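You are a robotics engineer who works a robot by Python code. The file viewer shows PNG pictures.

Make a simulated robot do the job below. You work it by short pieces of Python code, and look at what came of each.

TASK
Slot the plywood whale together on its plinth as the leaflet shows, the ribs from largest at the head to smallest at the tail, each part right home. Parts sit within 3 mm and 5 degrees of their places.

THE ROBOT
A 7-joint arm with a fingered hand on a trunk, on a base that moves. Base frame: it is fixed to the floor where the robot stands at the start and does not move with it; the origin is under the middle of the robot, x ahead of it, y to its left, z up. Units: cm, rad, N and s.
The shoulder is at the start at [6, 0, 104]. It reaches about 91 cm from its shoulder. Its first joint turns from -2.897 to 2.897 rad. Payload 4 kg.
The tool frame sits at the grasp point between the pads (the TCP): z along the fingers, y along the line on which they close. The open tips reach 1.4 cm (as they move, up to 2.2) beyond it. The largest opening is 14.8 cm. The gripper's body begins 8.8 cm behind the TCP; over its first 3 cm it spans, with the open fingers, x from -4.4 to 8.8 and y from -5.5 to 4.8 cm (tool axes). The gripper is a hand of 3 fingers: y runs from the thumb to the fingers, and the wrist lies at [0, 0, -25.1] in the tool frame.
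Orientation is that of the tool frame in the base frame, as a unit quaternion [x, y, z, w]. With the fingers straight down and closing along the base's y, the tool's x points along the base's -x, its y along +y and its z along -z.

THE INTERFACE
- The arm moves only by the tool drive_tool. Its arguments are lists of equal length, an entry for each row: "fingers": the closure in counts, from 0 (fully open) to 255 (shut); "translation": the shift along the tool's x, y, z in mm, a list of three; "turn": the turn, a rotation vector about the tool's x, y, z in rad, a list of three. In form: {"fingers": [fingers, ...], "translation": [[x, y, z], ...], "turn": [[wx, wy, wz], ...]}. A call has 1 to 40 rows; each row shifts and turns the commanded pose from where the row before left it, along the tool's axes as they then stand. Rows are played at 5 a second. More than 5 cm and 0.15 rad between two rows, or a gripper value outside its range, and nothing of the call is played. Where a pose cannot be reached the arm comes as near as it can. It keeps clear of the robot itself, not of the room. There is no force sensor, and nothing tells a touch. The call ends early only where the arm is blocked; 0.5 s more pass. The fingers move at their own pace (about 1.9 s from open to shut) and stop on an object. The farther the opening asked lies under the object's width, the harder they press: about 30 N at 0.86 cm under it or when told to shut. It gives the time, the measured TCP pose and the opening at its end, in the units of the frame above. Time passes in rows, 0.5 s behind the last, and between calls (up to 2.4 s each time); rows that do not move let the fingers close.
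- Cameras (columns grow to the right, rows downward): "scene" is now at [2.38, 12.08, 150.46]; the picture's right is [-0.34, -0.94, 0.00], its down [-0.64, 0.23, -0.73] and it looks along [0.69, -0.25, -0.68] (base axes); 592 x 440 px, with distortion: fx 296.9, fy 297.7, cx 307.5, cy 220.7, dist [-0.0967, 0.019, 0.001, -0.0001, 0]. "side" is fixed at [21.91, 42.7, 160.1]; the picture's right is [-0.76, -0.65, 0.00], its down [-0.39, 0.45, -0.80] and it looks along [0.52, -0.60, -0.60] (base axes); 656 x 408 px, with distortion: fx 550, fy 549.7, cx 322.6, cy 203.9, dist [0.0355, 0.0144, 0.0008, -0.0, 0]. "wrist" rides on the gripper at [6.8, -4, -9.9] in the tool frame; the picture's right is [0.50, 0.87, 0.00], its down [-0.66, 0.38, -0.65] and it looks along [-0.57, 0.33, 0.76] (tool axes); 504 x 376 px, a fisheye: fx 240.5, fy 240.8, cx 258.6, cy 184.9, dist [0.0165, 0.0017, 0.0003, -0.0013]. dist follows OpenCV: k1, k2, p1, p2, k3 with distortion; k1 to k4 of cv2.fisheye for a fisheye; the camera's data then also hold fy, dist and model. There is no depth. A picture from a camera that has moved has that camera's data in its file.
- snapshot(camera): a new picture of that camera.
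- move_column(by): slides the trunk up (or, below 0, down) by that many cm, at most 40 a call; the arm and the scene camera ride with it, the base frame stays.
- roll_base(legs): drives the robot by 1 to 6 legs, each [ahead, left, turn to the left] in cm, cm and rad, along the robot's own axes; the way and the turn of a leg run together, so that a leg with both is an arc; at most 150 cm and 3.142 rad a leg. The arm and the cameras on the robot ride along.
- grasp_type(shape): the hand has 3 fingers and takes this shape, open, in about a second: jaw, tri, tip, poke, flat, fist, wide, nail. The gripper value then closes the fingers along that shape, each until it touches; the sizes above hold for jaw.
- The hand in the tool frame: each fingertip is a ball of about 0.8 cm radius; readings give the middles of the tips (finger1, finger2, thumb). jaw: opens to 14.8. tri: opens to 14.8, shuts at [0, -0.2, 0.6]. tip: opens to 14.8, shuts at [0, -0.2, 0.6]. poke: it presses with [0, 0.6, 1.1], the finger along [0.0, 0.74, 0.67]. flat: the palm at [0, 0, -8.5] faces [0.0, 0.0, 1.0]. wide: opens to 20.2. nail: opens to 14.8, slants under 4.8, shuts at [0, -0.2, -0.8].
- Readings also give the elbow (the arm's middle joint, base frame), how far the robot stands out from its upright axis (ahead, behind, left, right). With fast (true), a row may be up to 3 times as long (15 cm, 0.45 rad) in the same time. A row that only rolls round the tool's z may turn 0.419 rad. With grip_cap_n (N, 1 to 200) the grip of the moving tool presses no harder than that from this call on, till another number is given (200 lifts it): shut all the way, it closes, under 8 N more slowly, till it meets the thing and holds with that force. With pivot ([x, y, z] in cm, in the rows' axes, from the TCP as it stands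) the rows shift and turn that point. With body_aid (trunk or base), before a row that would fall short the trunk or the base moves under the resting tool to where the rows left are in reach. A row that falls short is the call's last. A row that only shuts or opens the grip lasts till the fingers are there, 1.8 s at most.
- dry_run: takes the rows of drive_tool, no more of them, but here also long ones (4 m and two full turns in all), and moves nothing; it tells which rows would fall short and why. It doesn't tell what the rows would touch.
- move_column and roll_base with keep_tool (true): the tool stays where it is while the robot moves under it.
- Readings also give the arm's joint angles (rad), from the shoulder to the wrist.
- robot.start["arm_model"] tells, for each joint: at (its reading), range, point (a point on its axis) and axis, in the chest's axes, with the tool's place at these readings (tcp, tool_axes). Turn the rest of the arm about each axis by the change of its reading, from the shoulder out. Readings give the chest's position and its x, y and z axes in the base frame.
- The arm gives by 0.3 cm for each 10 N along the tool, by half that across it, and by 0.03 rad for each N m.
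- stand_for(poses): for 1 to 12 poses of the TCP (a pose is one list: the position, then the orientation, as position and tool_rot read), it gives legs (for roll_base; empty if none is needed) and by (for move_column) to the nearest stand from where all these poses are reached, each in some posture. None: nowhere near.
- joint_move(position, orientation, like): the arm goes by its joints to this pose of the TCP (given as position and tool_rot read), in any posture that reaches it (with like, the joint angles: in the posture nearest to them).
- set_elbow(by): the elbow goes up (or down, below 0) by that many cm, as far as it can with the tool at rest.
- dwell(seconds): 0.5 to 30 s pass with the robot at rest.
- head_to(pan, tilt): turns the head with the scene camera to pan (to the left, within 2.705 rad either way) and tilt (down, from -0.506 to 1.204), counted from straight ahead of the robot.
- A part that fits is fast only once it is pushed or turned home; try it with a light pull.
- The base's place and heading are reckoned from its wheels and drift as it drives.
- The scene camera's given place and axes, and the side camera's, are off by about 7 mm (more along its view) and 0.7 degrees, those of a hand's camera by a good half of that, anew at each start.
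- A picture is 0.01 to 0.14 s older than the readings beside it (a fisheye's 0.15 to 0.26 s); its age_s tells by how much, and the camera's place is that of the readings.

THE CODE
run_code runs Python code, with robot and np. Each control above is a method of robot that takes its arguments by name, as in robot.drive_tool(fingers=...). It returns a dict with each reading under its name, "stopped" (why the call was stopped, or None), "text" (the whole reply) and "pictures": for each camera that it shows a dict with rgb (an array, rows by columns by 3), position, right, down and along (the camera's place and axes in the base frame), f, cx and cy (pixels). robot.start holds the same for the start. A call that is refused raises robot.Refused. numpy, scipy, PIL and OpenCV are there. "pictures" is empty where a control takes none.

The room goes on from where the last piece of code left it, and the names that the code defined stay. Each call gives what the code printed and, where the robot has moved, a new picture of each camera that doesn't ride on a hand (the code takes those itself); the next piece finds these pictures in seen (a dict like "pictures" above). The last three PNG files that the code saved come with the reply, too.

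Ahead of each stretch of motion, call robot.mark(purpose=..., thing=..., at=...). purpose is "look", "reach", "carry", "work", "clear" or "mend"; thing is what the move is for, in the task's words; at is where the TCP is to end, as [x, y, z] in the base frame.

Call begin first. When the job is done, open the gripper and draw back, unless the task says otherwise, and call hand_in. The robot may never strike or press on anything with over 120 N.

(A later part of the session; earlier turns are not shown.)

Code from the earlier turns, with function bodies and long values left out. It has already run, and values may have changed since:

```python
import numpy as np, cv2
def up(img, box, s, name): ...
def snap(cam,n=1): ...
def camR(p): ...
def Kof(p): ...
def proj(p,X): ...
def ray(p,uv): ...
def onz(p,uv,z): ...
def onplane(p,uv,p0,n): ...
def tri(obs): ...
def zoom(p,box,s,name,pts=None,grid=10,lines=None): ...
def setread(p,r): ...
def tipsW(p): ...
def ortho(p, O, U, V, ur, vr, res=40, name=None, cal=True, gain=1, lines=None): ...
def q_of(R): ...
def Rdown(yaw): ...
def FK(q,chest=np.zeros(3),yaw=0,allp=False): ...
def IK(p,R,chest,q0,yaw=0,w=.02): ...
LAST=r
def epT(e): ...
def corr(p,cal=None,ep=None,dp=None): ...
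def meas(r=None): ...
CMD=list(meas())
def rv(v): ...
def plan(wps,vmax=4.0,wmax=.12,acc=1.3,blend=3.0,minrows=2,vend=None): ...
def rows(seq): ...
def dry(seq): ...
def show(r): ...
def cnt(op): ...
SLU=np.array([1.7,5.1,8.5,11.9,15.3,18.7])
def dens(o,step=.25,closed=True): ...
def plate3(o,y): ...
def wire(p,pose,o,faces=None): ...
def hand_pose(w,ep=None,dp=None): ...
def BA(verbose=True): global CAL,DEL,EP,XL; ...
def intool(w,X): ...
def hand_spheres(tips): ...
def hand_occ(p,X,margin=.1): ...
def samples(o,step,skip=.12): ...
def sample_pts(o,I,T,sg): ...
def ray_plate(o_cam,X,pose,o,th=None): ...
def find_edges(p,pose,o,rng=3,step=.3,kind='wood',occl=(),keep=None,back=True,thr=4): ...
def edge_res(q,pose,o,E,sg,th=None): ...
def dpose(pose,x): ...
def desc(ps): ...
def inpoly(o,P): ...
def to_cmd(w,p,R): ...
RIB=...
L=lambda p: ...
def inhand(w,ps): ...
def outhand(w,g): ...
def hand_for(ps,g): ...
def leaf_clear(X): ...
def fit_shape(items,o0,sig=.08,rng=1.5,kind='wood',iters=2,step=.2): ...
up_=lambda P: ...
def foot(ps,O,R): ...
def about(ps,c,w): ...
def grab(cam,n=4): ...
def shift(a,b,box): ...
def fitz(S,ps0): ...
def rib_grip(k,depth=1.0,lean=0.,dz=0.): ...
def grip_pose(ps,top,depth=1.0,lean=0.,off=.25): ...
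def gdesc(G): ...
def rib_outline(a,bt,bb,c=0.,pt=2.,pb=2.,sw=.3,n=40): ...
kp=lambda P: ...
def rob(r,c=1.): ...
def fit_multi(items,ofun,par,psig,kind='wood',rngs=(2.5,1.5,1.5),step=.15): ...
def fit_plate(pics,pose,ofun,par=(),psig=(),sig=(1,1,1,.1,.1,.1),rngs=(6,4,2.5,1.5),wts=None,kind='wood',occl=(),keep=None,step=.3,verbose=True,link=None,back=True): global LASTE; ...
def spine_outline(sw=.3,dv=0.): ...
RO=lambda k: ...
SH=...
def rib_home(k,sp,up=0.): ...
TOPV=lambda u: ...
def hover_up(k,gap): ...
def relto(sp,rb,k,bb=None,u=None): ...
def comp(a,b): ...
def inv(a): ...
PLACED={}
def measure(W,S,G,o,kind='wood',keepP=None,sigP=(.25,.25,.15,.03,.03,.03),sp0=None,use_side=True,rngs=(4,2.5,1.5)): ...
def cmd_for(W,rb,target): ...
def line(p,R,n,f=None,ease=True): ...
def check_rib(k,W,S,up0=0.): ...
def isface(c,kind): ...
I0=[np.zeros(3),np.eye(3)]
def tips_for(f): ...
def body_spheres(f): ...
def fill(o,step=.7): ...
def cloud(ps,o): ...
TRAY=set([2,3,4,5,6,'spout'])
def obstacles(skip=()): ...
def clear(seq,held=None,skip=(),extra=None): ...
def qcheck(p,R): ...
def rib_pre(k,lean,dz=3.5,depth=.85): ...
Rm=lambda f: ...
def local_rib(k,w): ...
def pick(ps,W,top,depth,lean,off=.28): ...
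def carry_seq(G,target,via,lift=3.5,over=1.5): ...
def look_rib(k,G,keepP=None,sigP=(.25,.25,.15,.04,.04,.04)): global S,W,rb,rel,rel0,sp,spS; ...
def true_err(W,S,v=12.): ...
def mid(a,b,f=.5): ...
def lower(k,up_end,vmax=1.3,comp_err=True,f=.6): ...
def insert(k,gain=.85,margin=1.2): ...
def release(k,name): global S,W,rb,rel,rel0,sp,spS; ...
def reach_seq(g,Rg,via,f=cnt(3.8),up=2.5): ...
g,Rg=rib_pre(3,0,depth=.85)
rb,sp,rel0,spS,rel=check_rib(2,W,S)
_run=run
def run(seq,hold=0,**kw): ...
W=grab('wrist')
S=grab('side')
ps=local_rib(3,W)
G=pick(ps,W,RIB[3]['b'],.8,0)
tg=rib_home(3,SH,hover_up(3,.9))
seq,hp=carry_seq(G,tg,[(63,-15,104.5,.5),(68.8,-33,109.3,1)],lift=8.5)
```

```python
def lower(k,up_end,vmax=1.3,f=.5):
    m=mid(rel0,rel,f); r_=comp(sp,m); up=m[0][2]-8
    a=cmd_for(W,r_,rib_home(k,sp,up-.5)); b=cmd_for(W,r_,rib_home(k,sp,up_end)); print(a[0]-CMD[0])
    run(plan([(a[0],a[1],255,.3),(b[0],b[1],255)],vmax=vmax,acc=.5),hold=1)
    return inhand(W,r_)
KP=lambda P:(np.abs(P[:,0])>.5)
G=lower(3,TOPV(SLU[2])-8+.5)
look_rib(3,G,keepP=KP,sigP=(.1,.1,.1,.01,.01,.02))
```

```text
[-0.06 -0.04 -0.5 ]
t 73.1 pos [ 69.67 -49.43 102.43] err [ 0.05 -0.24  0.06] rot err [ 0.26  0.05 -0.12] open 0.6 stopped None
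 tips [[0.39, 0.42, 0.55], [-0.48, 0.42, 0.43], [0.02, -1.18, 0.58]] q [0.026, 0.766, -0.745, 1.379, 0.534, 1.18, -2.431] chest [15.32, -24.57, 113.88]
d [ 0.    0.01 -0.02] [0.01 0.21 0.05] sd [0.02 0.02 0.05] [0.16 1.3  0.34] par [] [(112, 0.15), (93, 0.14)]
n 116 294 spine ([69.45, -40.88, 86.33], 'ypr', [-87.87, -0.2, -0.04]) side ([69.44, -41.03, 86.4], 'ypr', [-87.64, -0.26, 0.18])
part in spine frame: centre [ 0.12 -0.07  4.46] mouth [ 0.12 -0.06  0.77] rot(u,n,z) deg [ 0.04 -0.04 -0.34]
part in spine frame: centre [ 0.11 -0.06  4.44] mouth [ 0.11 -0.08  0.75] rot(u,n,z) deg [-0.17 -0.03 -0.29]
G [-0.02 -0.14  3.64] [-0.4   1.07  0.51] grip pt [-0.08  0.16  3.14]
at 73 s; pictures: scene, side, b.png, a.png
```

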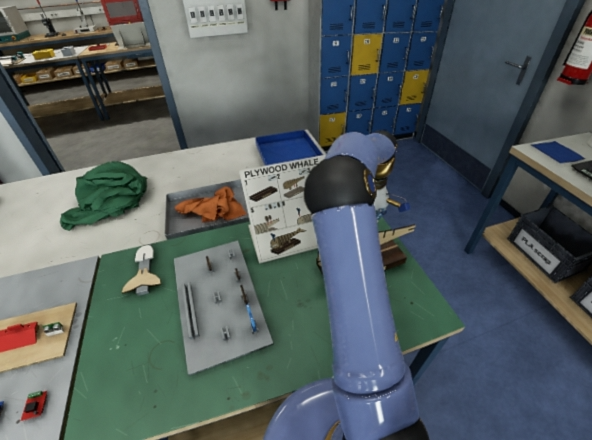

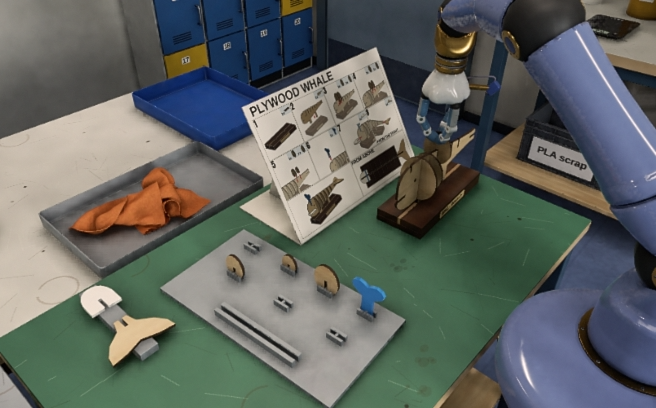

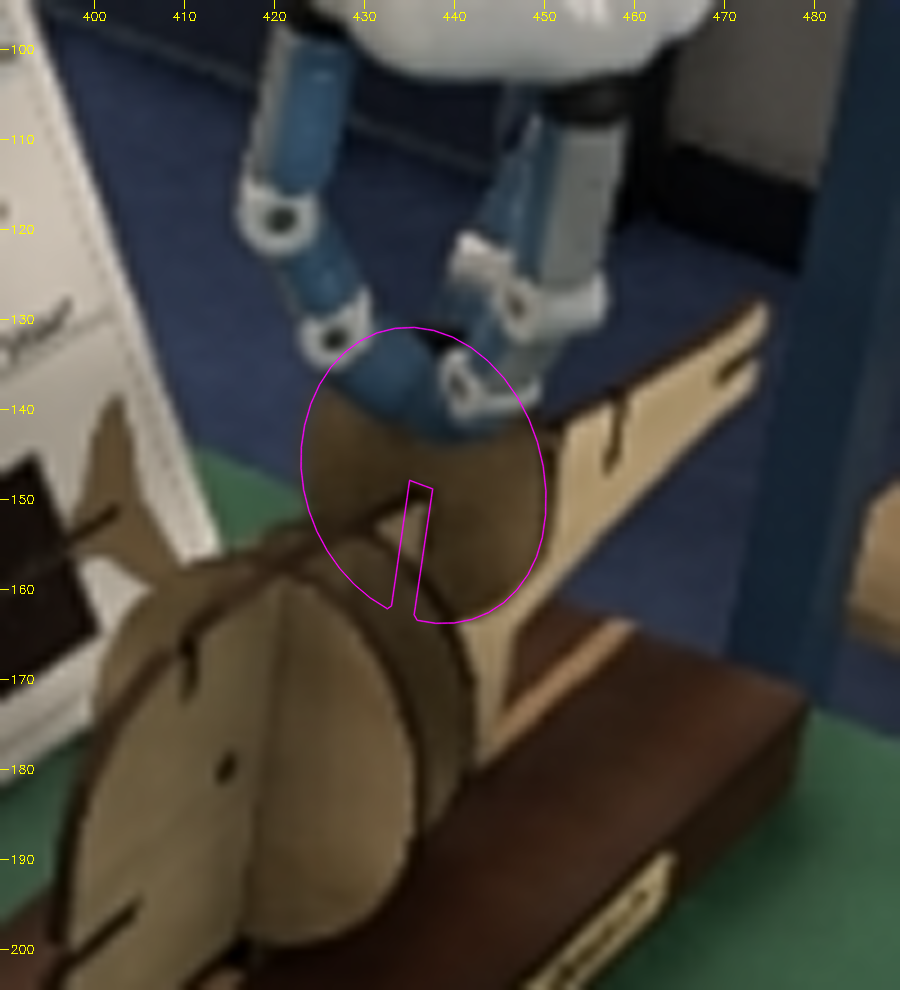

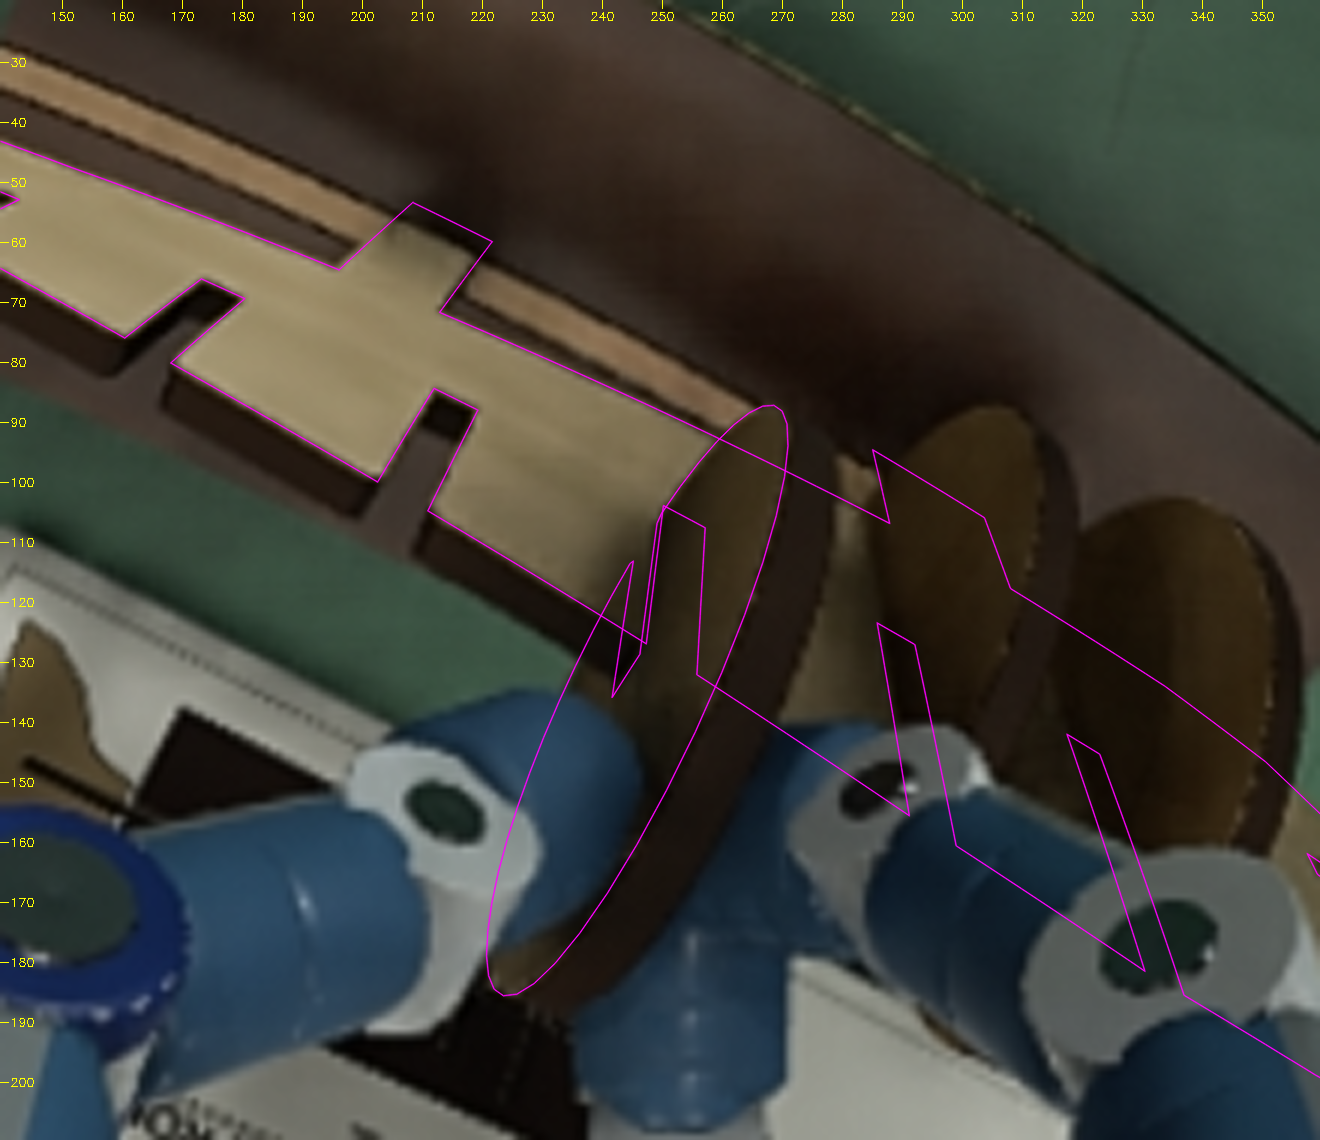

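```python
def release(k,name):
    global S,W,rb,sp,rel,spS,rel0
    robot.mark(purpose='clear',thing=name,at=(CMD[0]+[0,0,.5]).tolist())
    p0,R0=CMD
    run([(p0+[0,0,.1],R0,cnt(3.0)),(p0+[0,0,.2],R0,cnt(3.4)),(p0+[0,0,.4],R0,cnt(3.8)),(p0+[0,0,.6],R0,cnt(3.8))])
    S,W=grab('side'),grab('wrist')
    rb,sp,rel0,spS,rel=check_rib(k,W,S); relto(sp,comp(sp,rel0),k)
    zoom(W,(160,30,360,200),6,'c.png',lines=wire(W,rib_home(k,sp),RO(k)))
    PLACED[k]=(rib_home(k,I0),RO(k))
def entered(k):
    return abs(rel[0][0]-SLU[k-1])<.12 and abs(rel[0][1])<.2 and rel[0][2]-8<TOPV(SLU[k-1])-8-.5 and abs(LAST['position'][2]-CMD[0][2])<.3
G=insert(3,margin=1.15)
look_rib(3,G,keepP=KP,sigP=(.1,.1,.2,.02,.02,.02))
if entered(3): release(3,'third rib')
```

```text
shift [ 0.05  0.1  -0.  ] up 4.454740389042929 to 2.1399672829225147
t 74.3 pos [ 69.48 -49.18 100.31] err [-0.19 -0.09  0.25] rot err [ 0.26 -0.07 -0.12] open 0.61 stopped None
 tips [[0.39, 0.42, 0.55], [-0.48, 0.42, 0.43], [0.02, -1.18, 0.58]] q [0.033, 0.787, -0.723, 1.41, 0.546, 1.127, -2.44] chest [15.26, -24.55, 113.9]
d [ 0.03  0.03 -0.1 ] [-0.11  0.43  0.19] sd [0.02 0.03 0.07] [0.18 1.36 0.49] par [] [(99, 0.23), (58, 0.08)]
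n 105 272 spine ([69.29, -40.81, 86.37], 'ypr', [-87.82, -0.22, 0.0]) side ([69.44, -41.02, 86.38], 'ypr', [-87.63, -0.23, 0.22])
part in spine frame: centre [ 0.02 -0.08  2.34] mouth [ 0.02 -0.09 -1.35] rot(u,n,z) deg [-0.14  0.03 -0.48]
part in spine frame: centre [-0.   -0.05  2.25] mouth [ 0.   -0.09 -1.44] rot(u,n,z) deg [-0.57 -0.08 -0.29]
G [-0.03 -0.13  3.68] [-0.34  1.53  0.48] grip pt [-0.11  0.15  3.18]
t 75.6 pos [ 69.53 -49.17 100.61] err [-0.14 -0.08 -0.05] rot err [ 0.26  0.05 -0.01] open 4.06 stopped None
 tips [[2.19, 1.37, 0.65], [-2.21, 1.28, 0.5], [-0.08, -2.92, 0.45]] q [0.017, 0.791, -0.75, 1.405, 0.562, 1.145, -2.45] chest [15.24, -24.55, 114.02]
d [ 0.07  0.03 -0.17] [-0.22  1.44 -0.13] sd [0.02 0.01 0.04] [0.16 1.13 0.18] par [] [(165, 0.2), (68, 0.27)]
n 178 267 spine ([69.34, -40.81, 86.45], 'ypr', [-87.81, -0.24, -0.28]) side ([69.44, -41.02, 86.39], 'ypr', [-87.62, -0.2, 0.23])
part in spine frame: centre [ 0.03 -0.09  0.22] mouth [ 0.01 -0.06 -3.47] rot(u,n,z) deg [ 0.41  0.31 -0.03]
at 76 s; pictures: scene, side, b.png, a.png, c.png
```

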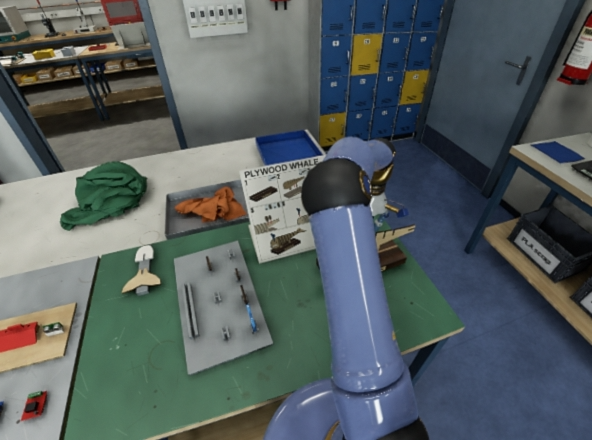

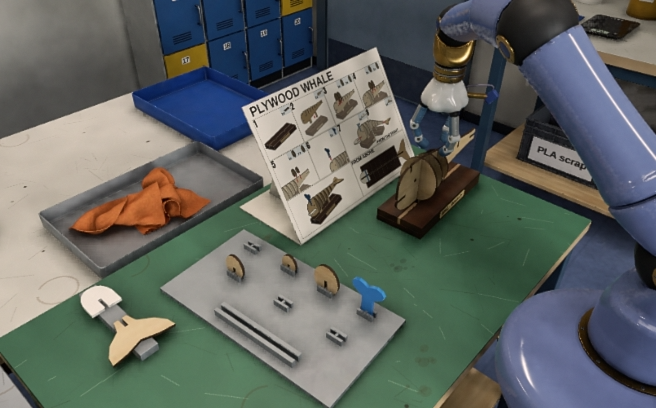

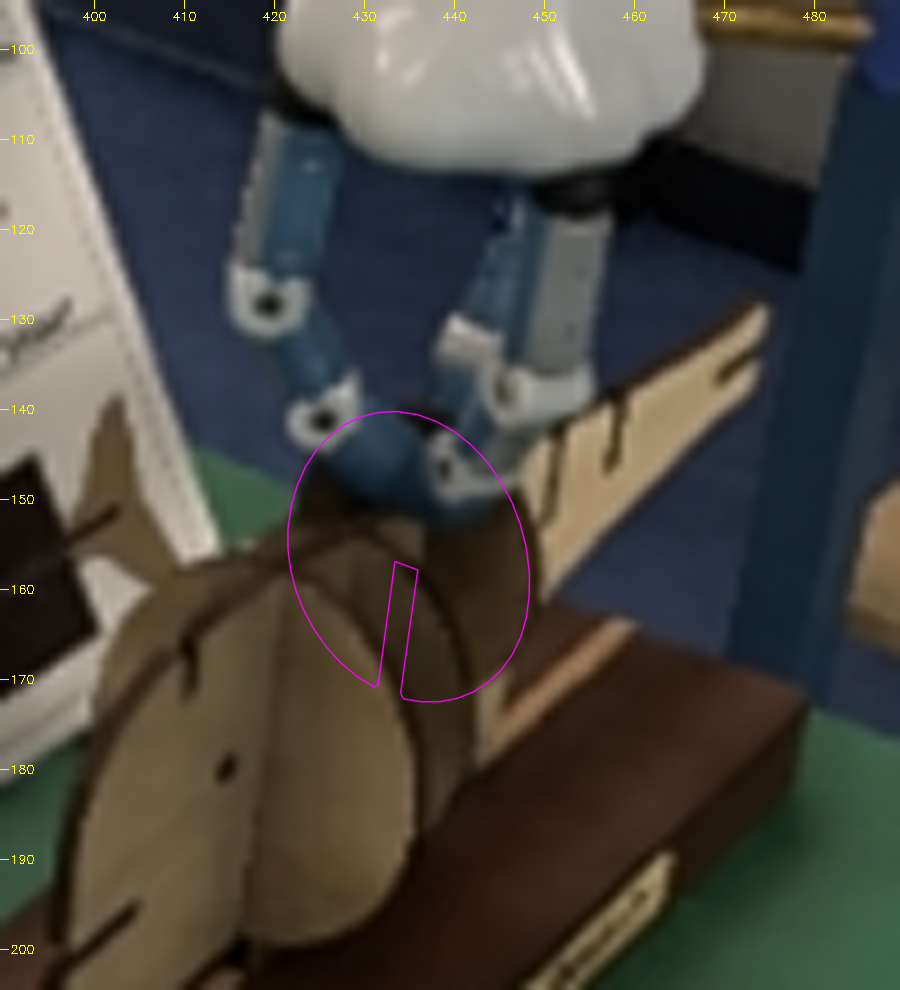

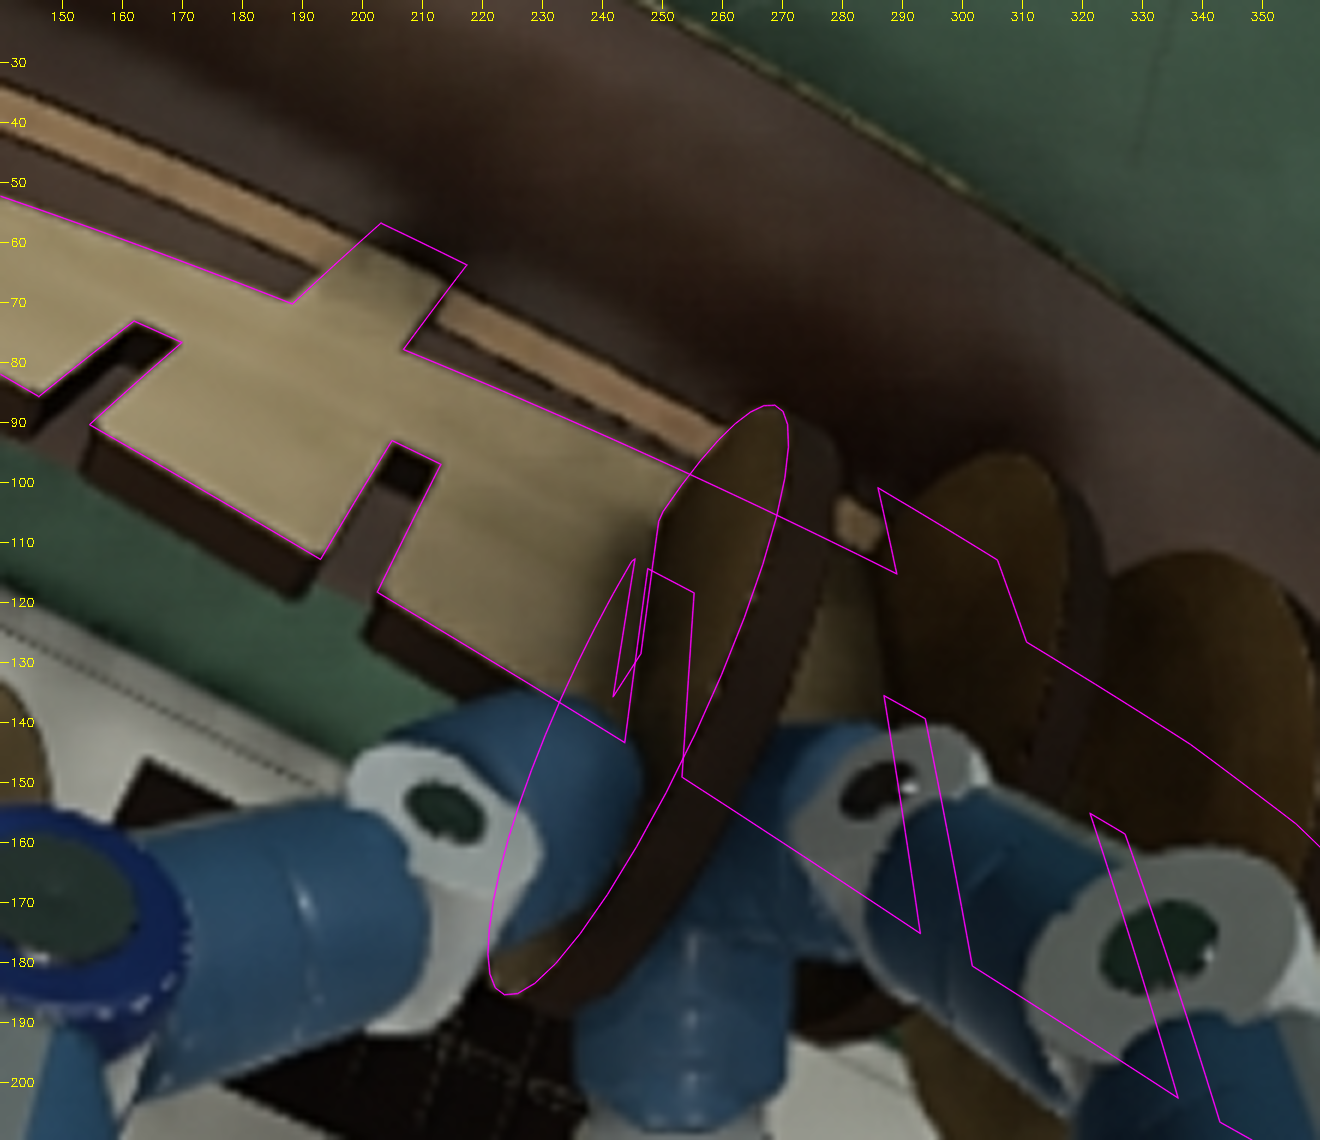

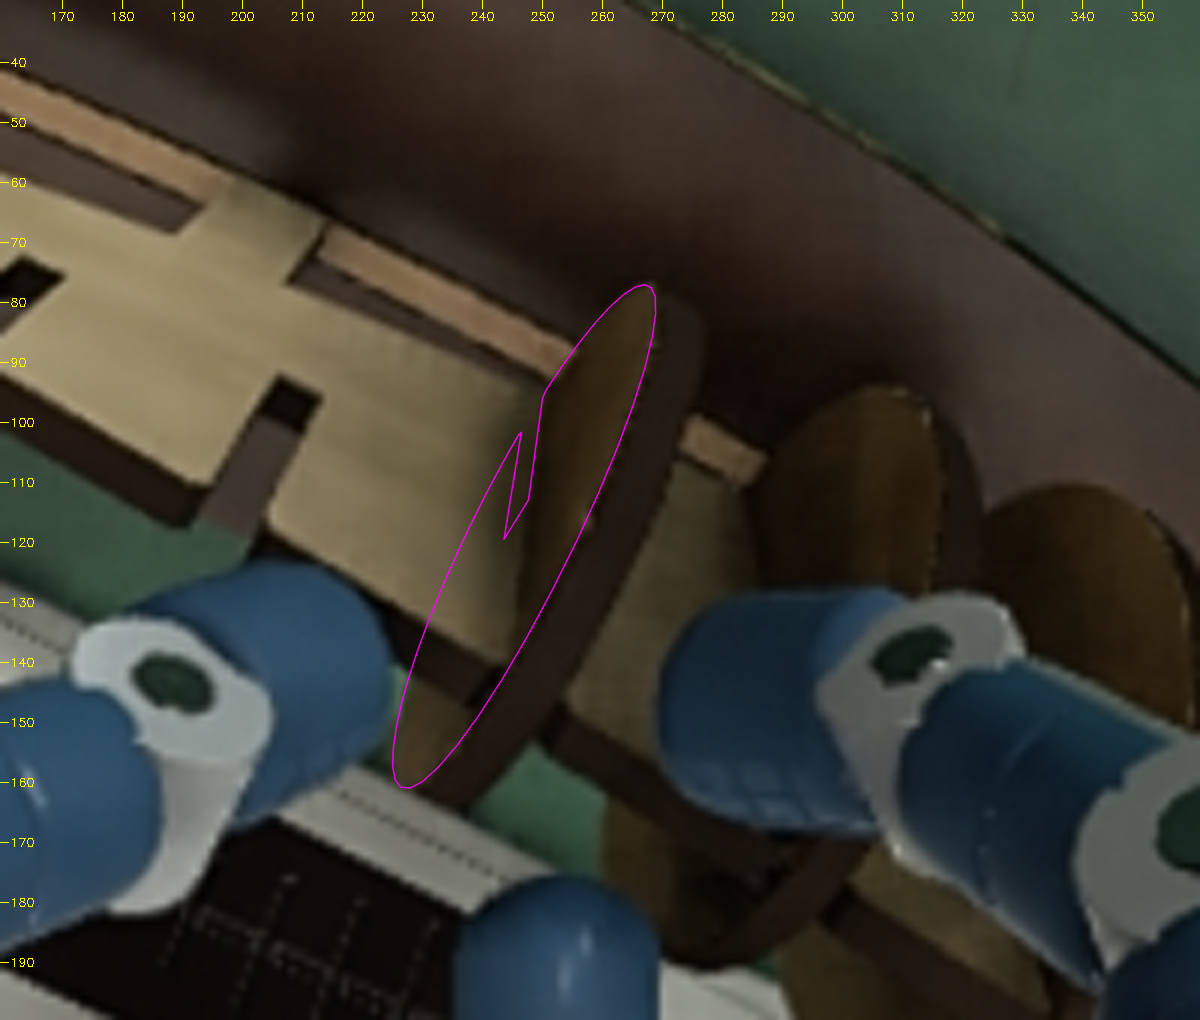

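```python
g,Rg=rib_pre(4,0,depth=.8)
seq=reach_seq(g,Rg,[(69,-33,104.5,.5)],up=3.2); dry(seq); clear(seq)
robot.mark(purpose='reach',thing='fourth rib',at=(g-[0,0,3.5]).tolist())
run(seq,hold=1)
W=grab('wrist')
ps=local_rib(4,W)
zoom(W,(150,0,390,200),6,'a.png',lines=wire(W,ps,RO(4),(1,-1)))
gp,gR=grip_pose(ps,RIB[4]['b'],.75,0,.28); clear([(gp,gR,cnt(3.8))],skip=('tray4',))
```

```text
14 rows: every row is in reach
fingertips at the last pose, as now bent (base frame): [[65.8, -10.2, 94.7], [70.1, -9.9, 94.8], [68.2, -14.2, 94.8]]
clearance (cm,row): {'spine': (1.2, 0), 'placed1': (2.6, 4), 'placed2': (1.2, 0), 'placed3': (1.7, 0), 'tray4': (2.2, 13), 'trayspout': (3.2, 13)} lowest z 93.8
t 78.9 pos [ 68.   -11.39  95.24] err [-0.19 -0.13 -0.03] rot err [-0.    0.   -0.05] open 3.8 stopped None
 tips [[2.35, 1.46, 0.58], [-2.36, 1.31, 0.53], [0.0, -2.65, 0.54]] q [-0.768, 0.73, -0.702, 1.695, 0.569, 0.932, -1.772] chest [15.23, -24.54, 114.03]
d [-0.13  0.03 -0.05] [-0.18 -0.02 -0.29] sd [0.03 0.01 0.06] [0.2  0.34 0.19] par [] [(196, 0.16)]
clearance (cm,row): {'tray6': (5.0, 0), 'trayspout': (2.3, 0)} lowest z 90.4
at 79 s; pictures: scene, side, a.png
```

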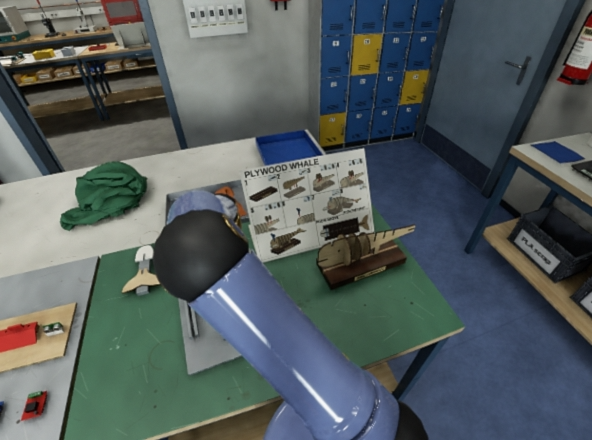

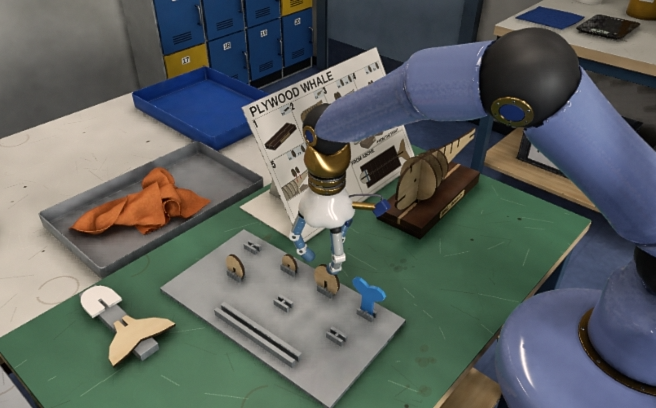

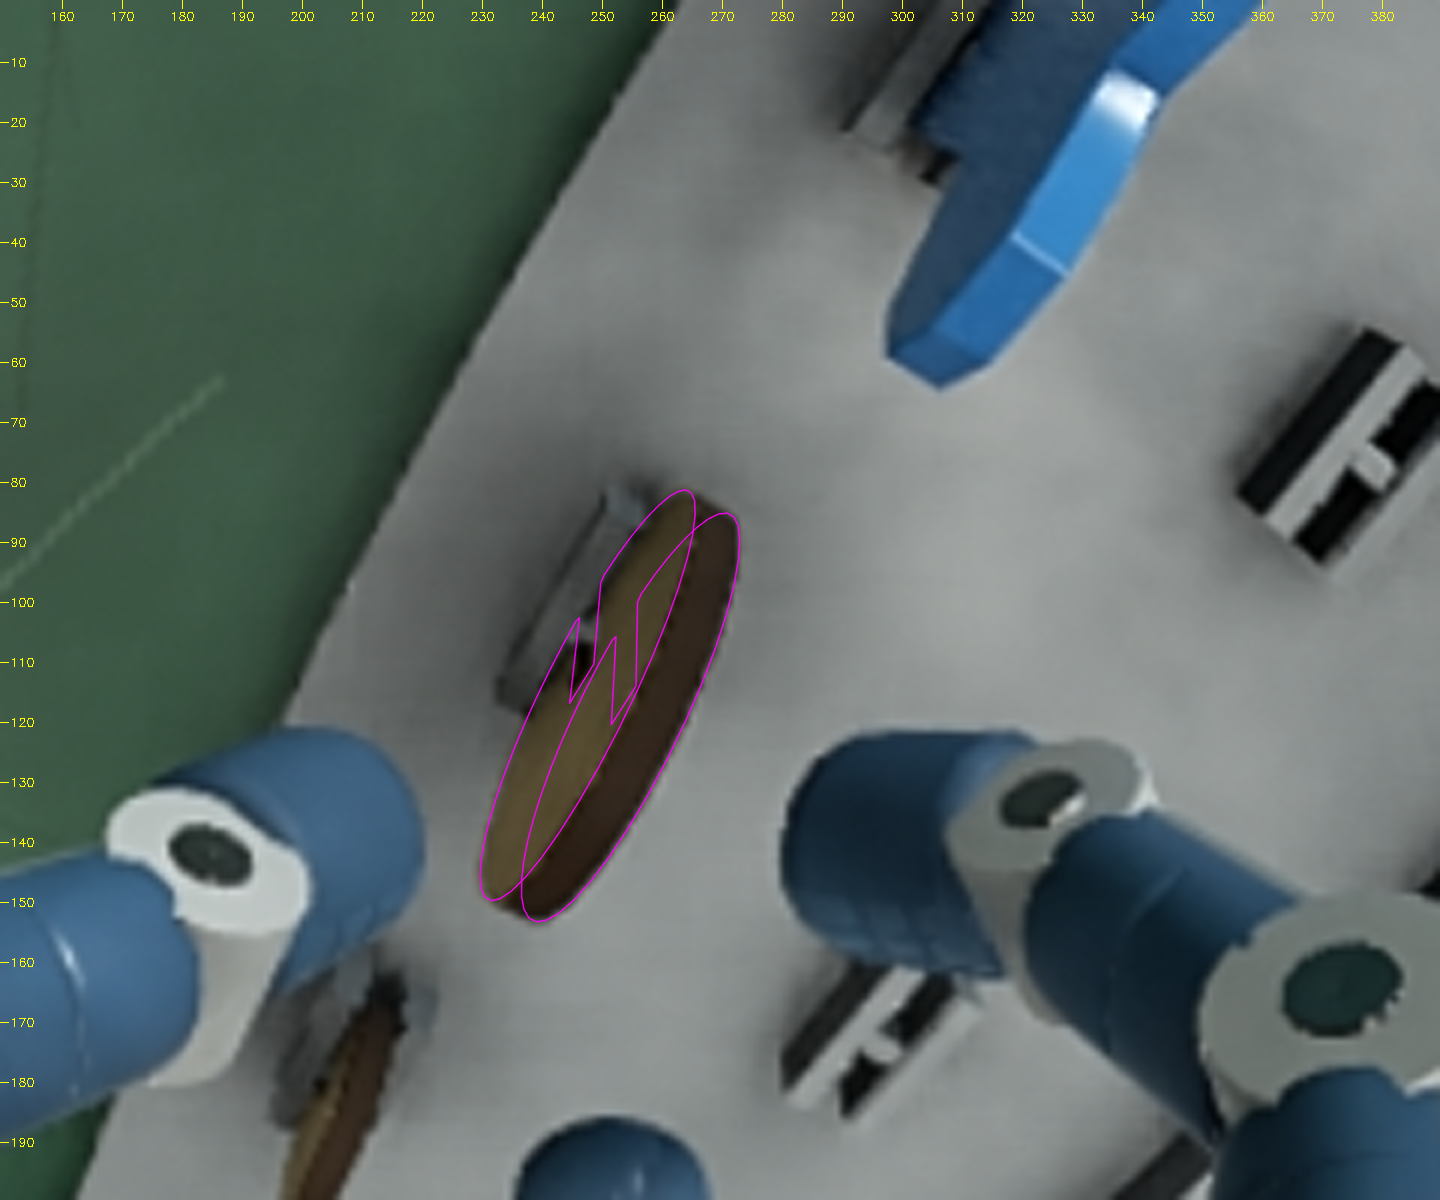

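```python
W_sp2=W
G=pick(ps,W,RIB[4]['b'],.7,0); TRAY.discard(4); G[0]=G[0]+[0,0,-.05]
tg=rib_home(4,SH,hover_up(4,.9))
seq,hp=carry_seq(G,tg,[(69,-30,107.5,.7),(69.7,-44,108.3,1)],lift=6,over=1.8); print(hp); r=dry(seq); clear(seq,(G,RO(4)))
```

```text
t 81.8 pos [ 67.98 -11.16  91.94] err [-0.19 -0.09  0.03] rot err [-0.03  0.08  0.14] open 0.95 stopped None
 tips [[1.15, 0.75, 0.49], [-0.86, 0.63, 0.58], [-0.04, -1.33, 0.63]] q [-0.744, 0.784, -0.656, 1.71, 0.597, 0.86, -1.785] chest [15.23, -24.54, 114.03]
[ 69.82 -52.54 104.84]
17 rows: every row is in reach
fingertips at the last pose, as now bent (base frame): [[68.5, -52.0, 104.3], [70.6, -52.0, 104.2], [69.8, -53.9, 104.2]]
clearance (cm,row): {'spine': (0.3, 16), 'placed1': (1.4, 11), 'placed2': (1.9, 12), 'placed3': (1.8, 14), 'tray6': (4.1, 0), 'trayspout': (2.7, 2)} lowest z 85.7
at 82 s; pictures: scene, side
```

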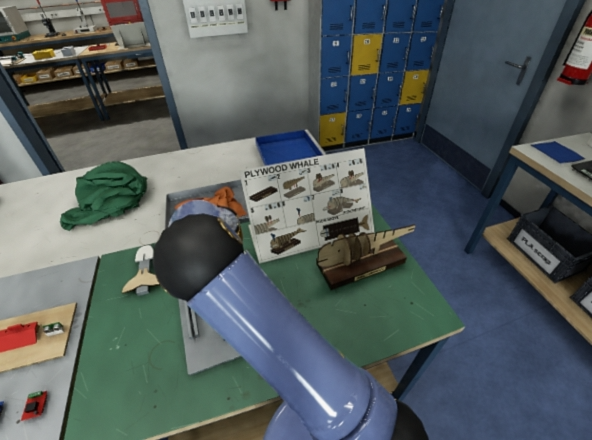

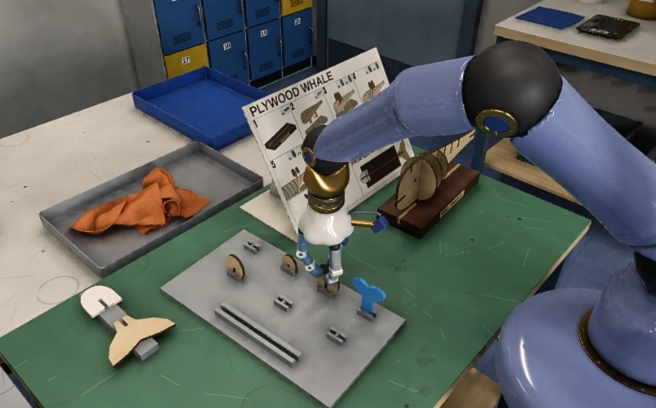

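```python
robot.mark(purpose='carry',thing='fourth rib',at=(hp-[0,0,5.5]).tolist())
run(seq,hold=1)
look_rib(4,G)
```

```text
t 85.6 pos [ 69.73 -52.47 104.88] err [-0.09  0.07  0.04] rot err [-0.09 -0.06  0.02] open 1.05 stopped None
 tips [[0.54, 0.55, 0.22], [-0.48, 0.53, 0.36], [-0.01, -0.94, 0.34]] q [0.113, 0.803, -0.757, 1.232, 0.539, 1.3, -2.454] chest [15.24, -24.55, 113.99]
d [-0.04 -0.03  0.12] [0.05 0.51 0.11] sd [0.02 0.01 0.04] [0.25 0.86 0.39] par [] [(127, 0.14), (169, 0.2)]
n 128 286 spine ([69.39, -40.84, 86.31], 'ypr', [-87.71, -0.26, -0.02]) side ([69.44, -41.03, 86.4], 'ypr', [-87.62, -0.25, 0.18])
part in spine frame: centre [-0.18 -0.01  7.58] mouth [-0.16 -0.01  4.48] rot(u,n,z) deg [-0.01 -0.24 -0.99]
part in spine frame: centre [-0.15 -0.05  7.7 ] mouth [-0.14 -0.08  4.6 ] rot(u,n,z) deg [-0.52 -0.18 -0.88]
G [-0.1  -0.09  2.84] [0.19 0.83 0.91] grip pt [-0.14  0.09  2.34]
at 86 s; pictures: scene, side, b.png, a.png
```

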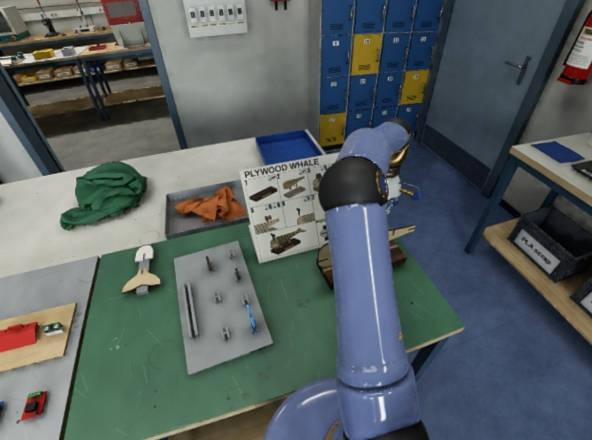

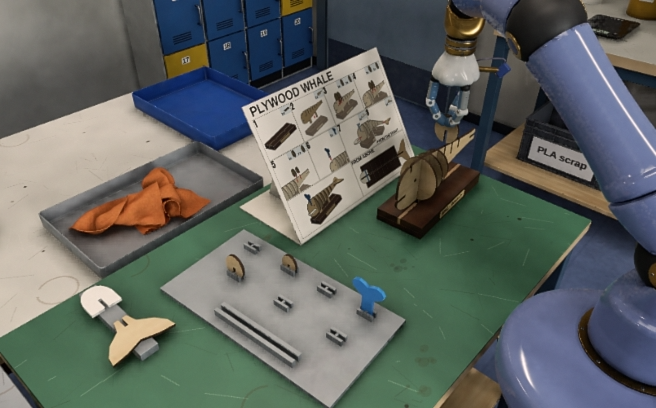

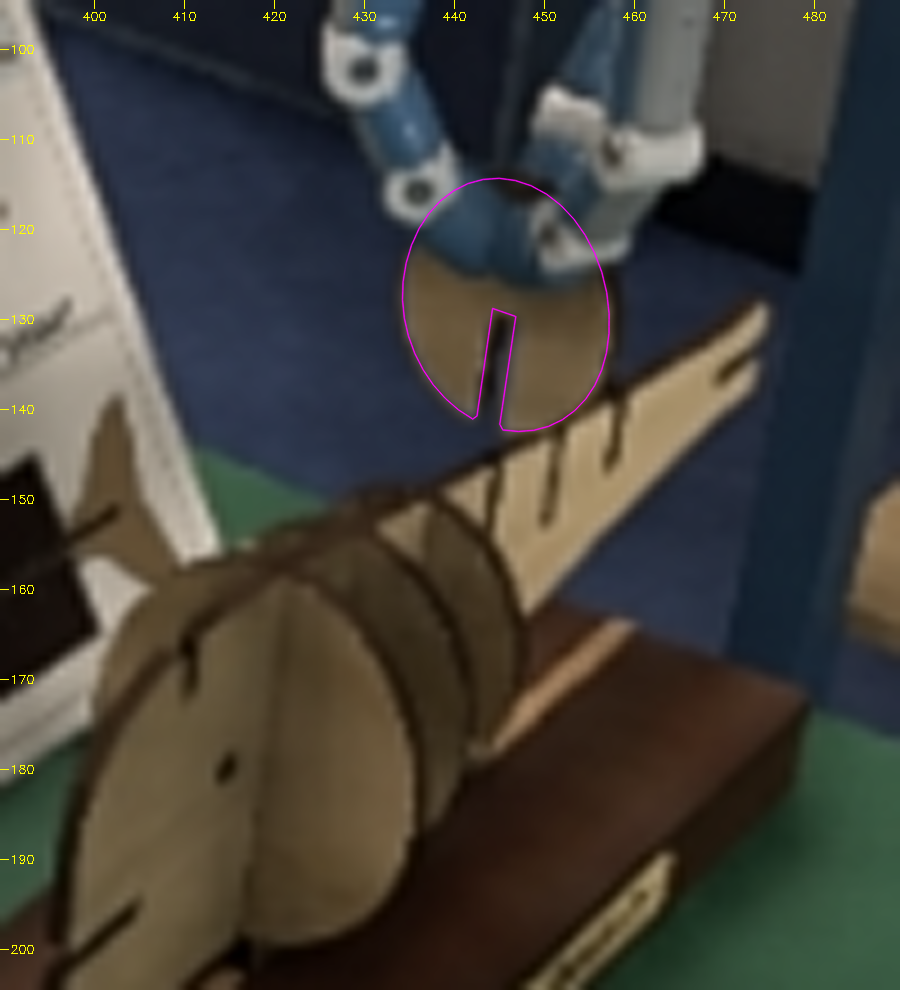

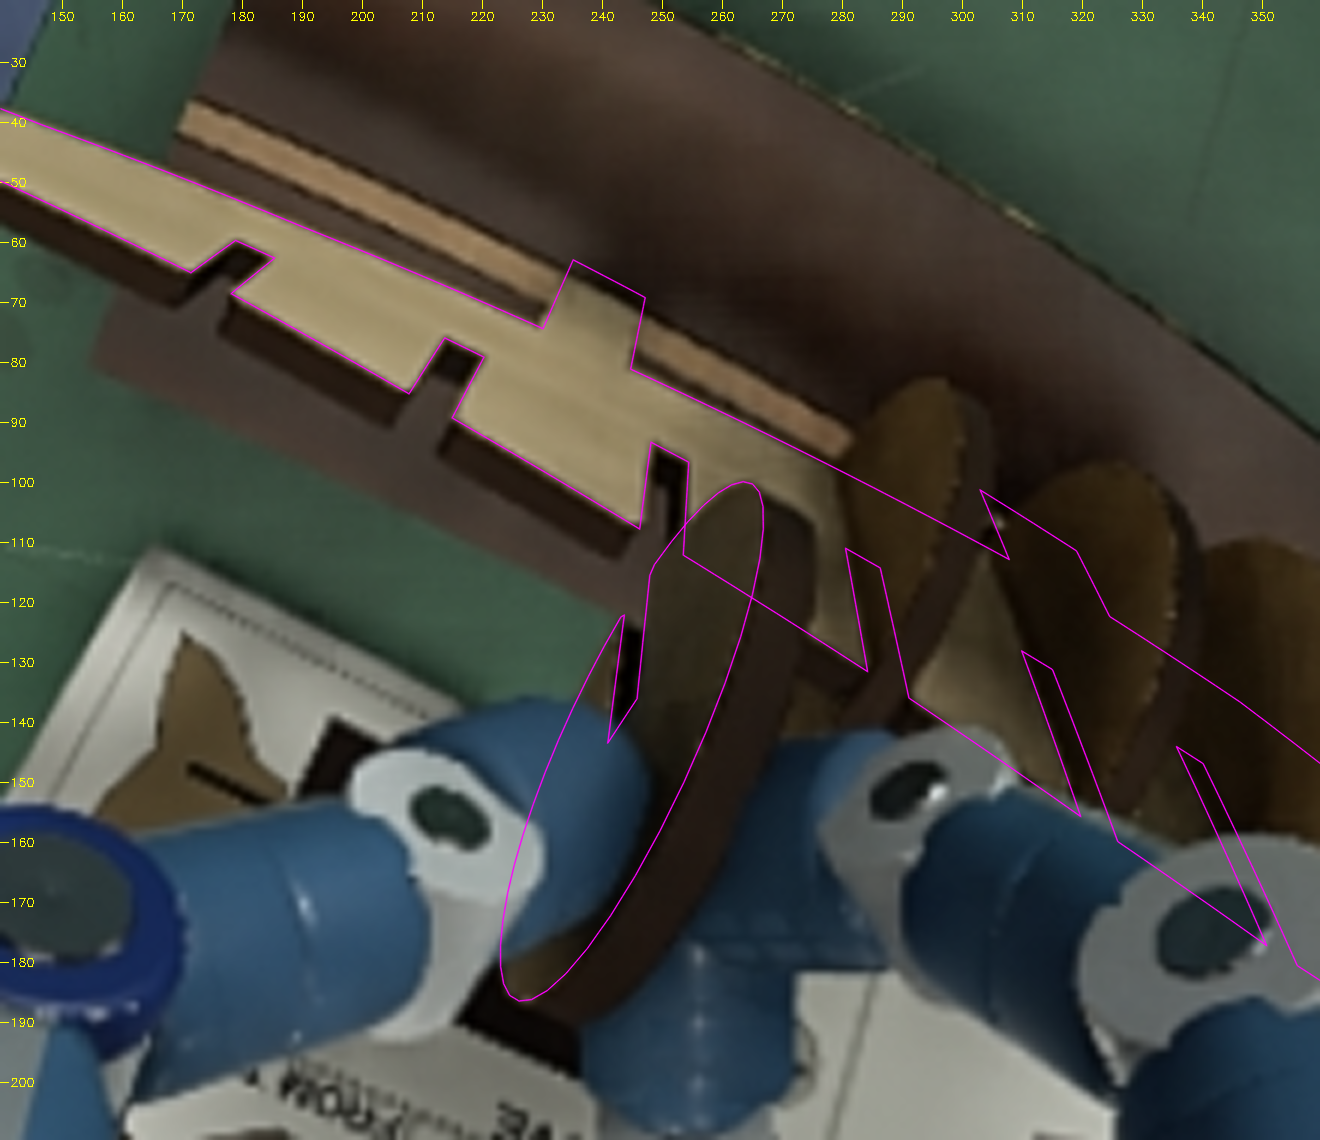

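```python
def insert(k,gain=.85,margin=1.05):
    m=mid(rel0,rel,.5); r_=comp(sp,m); up=m[0][2]-8; G_=inhand(W,r_)
    tp=(W['tips']-G_[0])@G_[1]   # tips in the rib's frame: y toward the head
    up_end=max(TOPV(SLU[k-1]-t[1])-8-t[2]+margin for t in tp)
    mouth=m[0]+m[1]@[0,0,-RIB[k]['bb']]
    d=gain*(sp[1]@[SLU[k-1]-m[0][0],-.5*(m[0][1]+mouth[1]),0]); p0,R0=CMD; print('shift',d,'up',up,'to',up_end,'engaged',TOPV(SLU[k-1])-8-up_end,RIB[k]['bb']-up_end)
    run(plan([(p0+d-[0,0,.25],R0,255,.1),(p0+d-[0,0,up-up_end],R0,255)],vmax=.7,acc=.3),hold=1)
    return G_
G=lower(4,TOPV(SLU[3])-8+.5)
look_rib(4,G,keepP=KP,sigP=(.1,.1,.1,.01,.01,.02))
```

```text
[ 0.02 -0.18 -0.5 ]
t 87.1 pos [ 69.72 -52.96 101.11] err [-0.12 -0.23  0.01] rot err [-0.2   0.19 -0.11] open 1.05 stopped None
 tips [[0.54, 0.55, 0.22], [-0.48, 0.53, 0.36], [-0.01, -0.94, 0.34]] q [0.119, 0.852, -0.744, 1.272, 0.572, 1.223, -2.496] chest [15.23, -24.56, 114.02]
d [ 0.    0.01 -0.03] [-0.02  0.22  0.22] sd [0.03 0.03 0.06] [0.27 1.59 0.85] par [] [(83, 0.18), (66, 0.21)]
n 83 232 spine ([69.25, -40.82, 86.34], 'ypr', [-87.77, -0.09, -0.39]) side ([69.43, -41.03, 86.4], 'ypr', [-87.63, -0.27, -0.01])
part in spine frame: centre [0.23 0.04 3.89] mouth [0.24 0.04 0.79] rot(u,n,z) deg [ 0.06 -0.26  0.16]
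part in spine frame: centre [0.21 0.04 3.86] mouth [0.23 0.03 0.76] rot(u,n,z) deg [-0.16 -0.28  0.38]
G [-0.12 -0.06  2.92] [0.2  0.8  0.51] grip pt [-0.15  0.05  2.42]
at 87 s; pictures: scene, side, b.png, a.png
```

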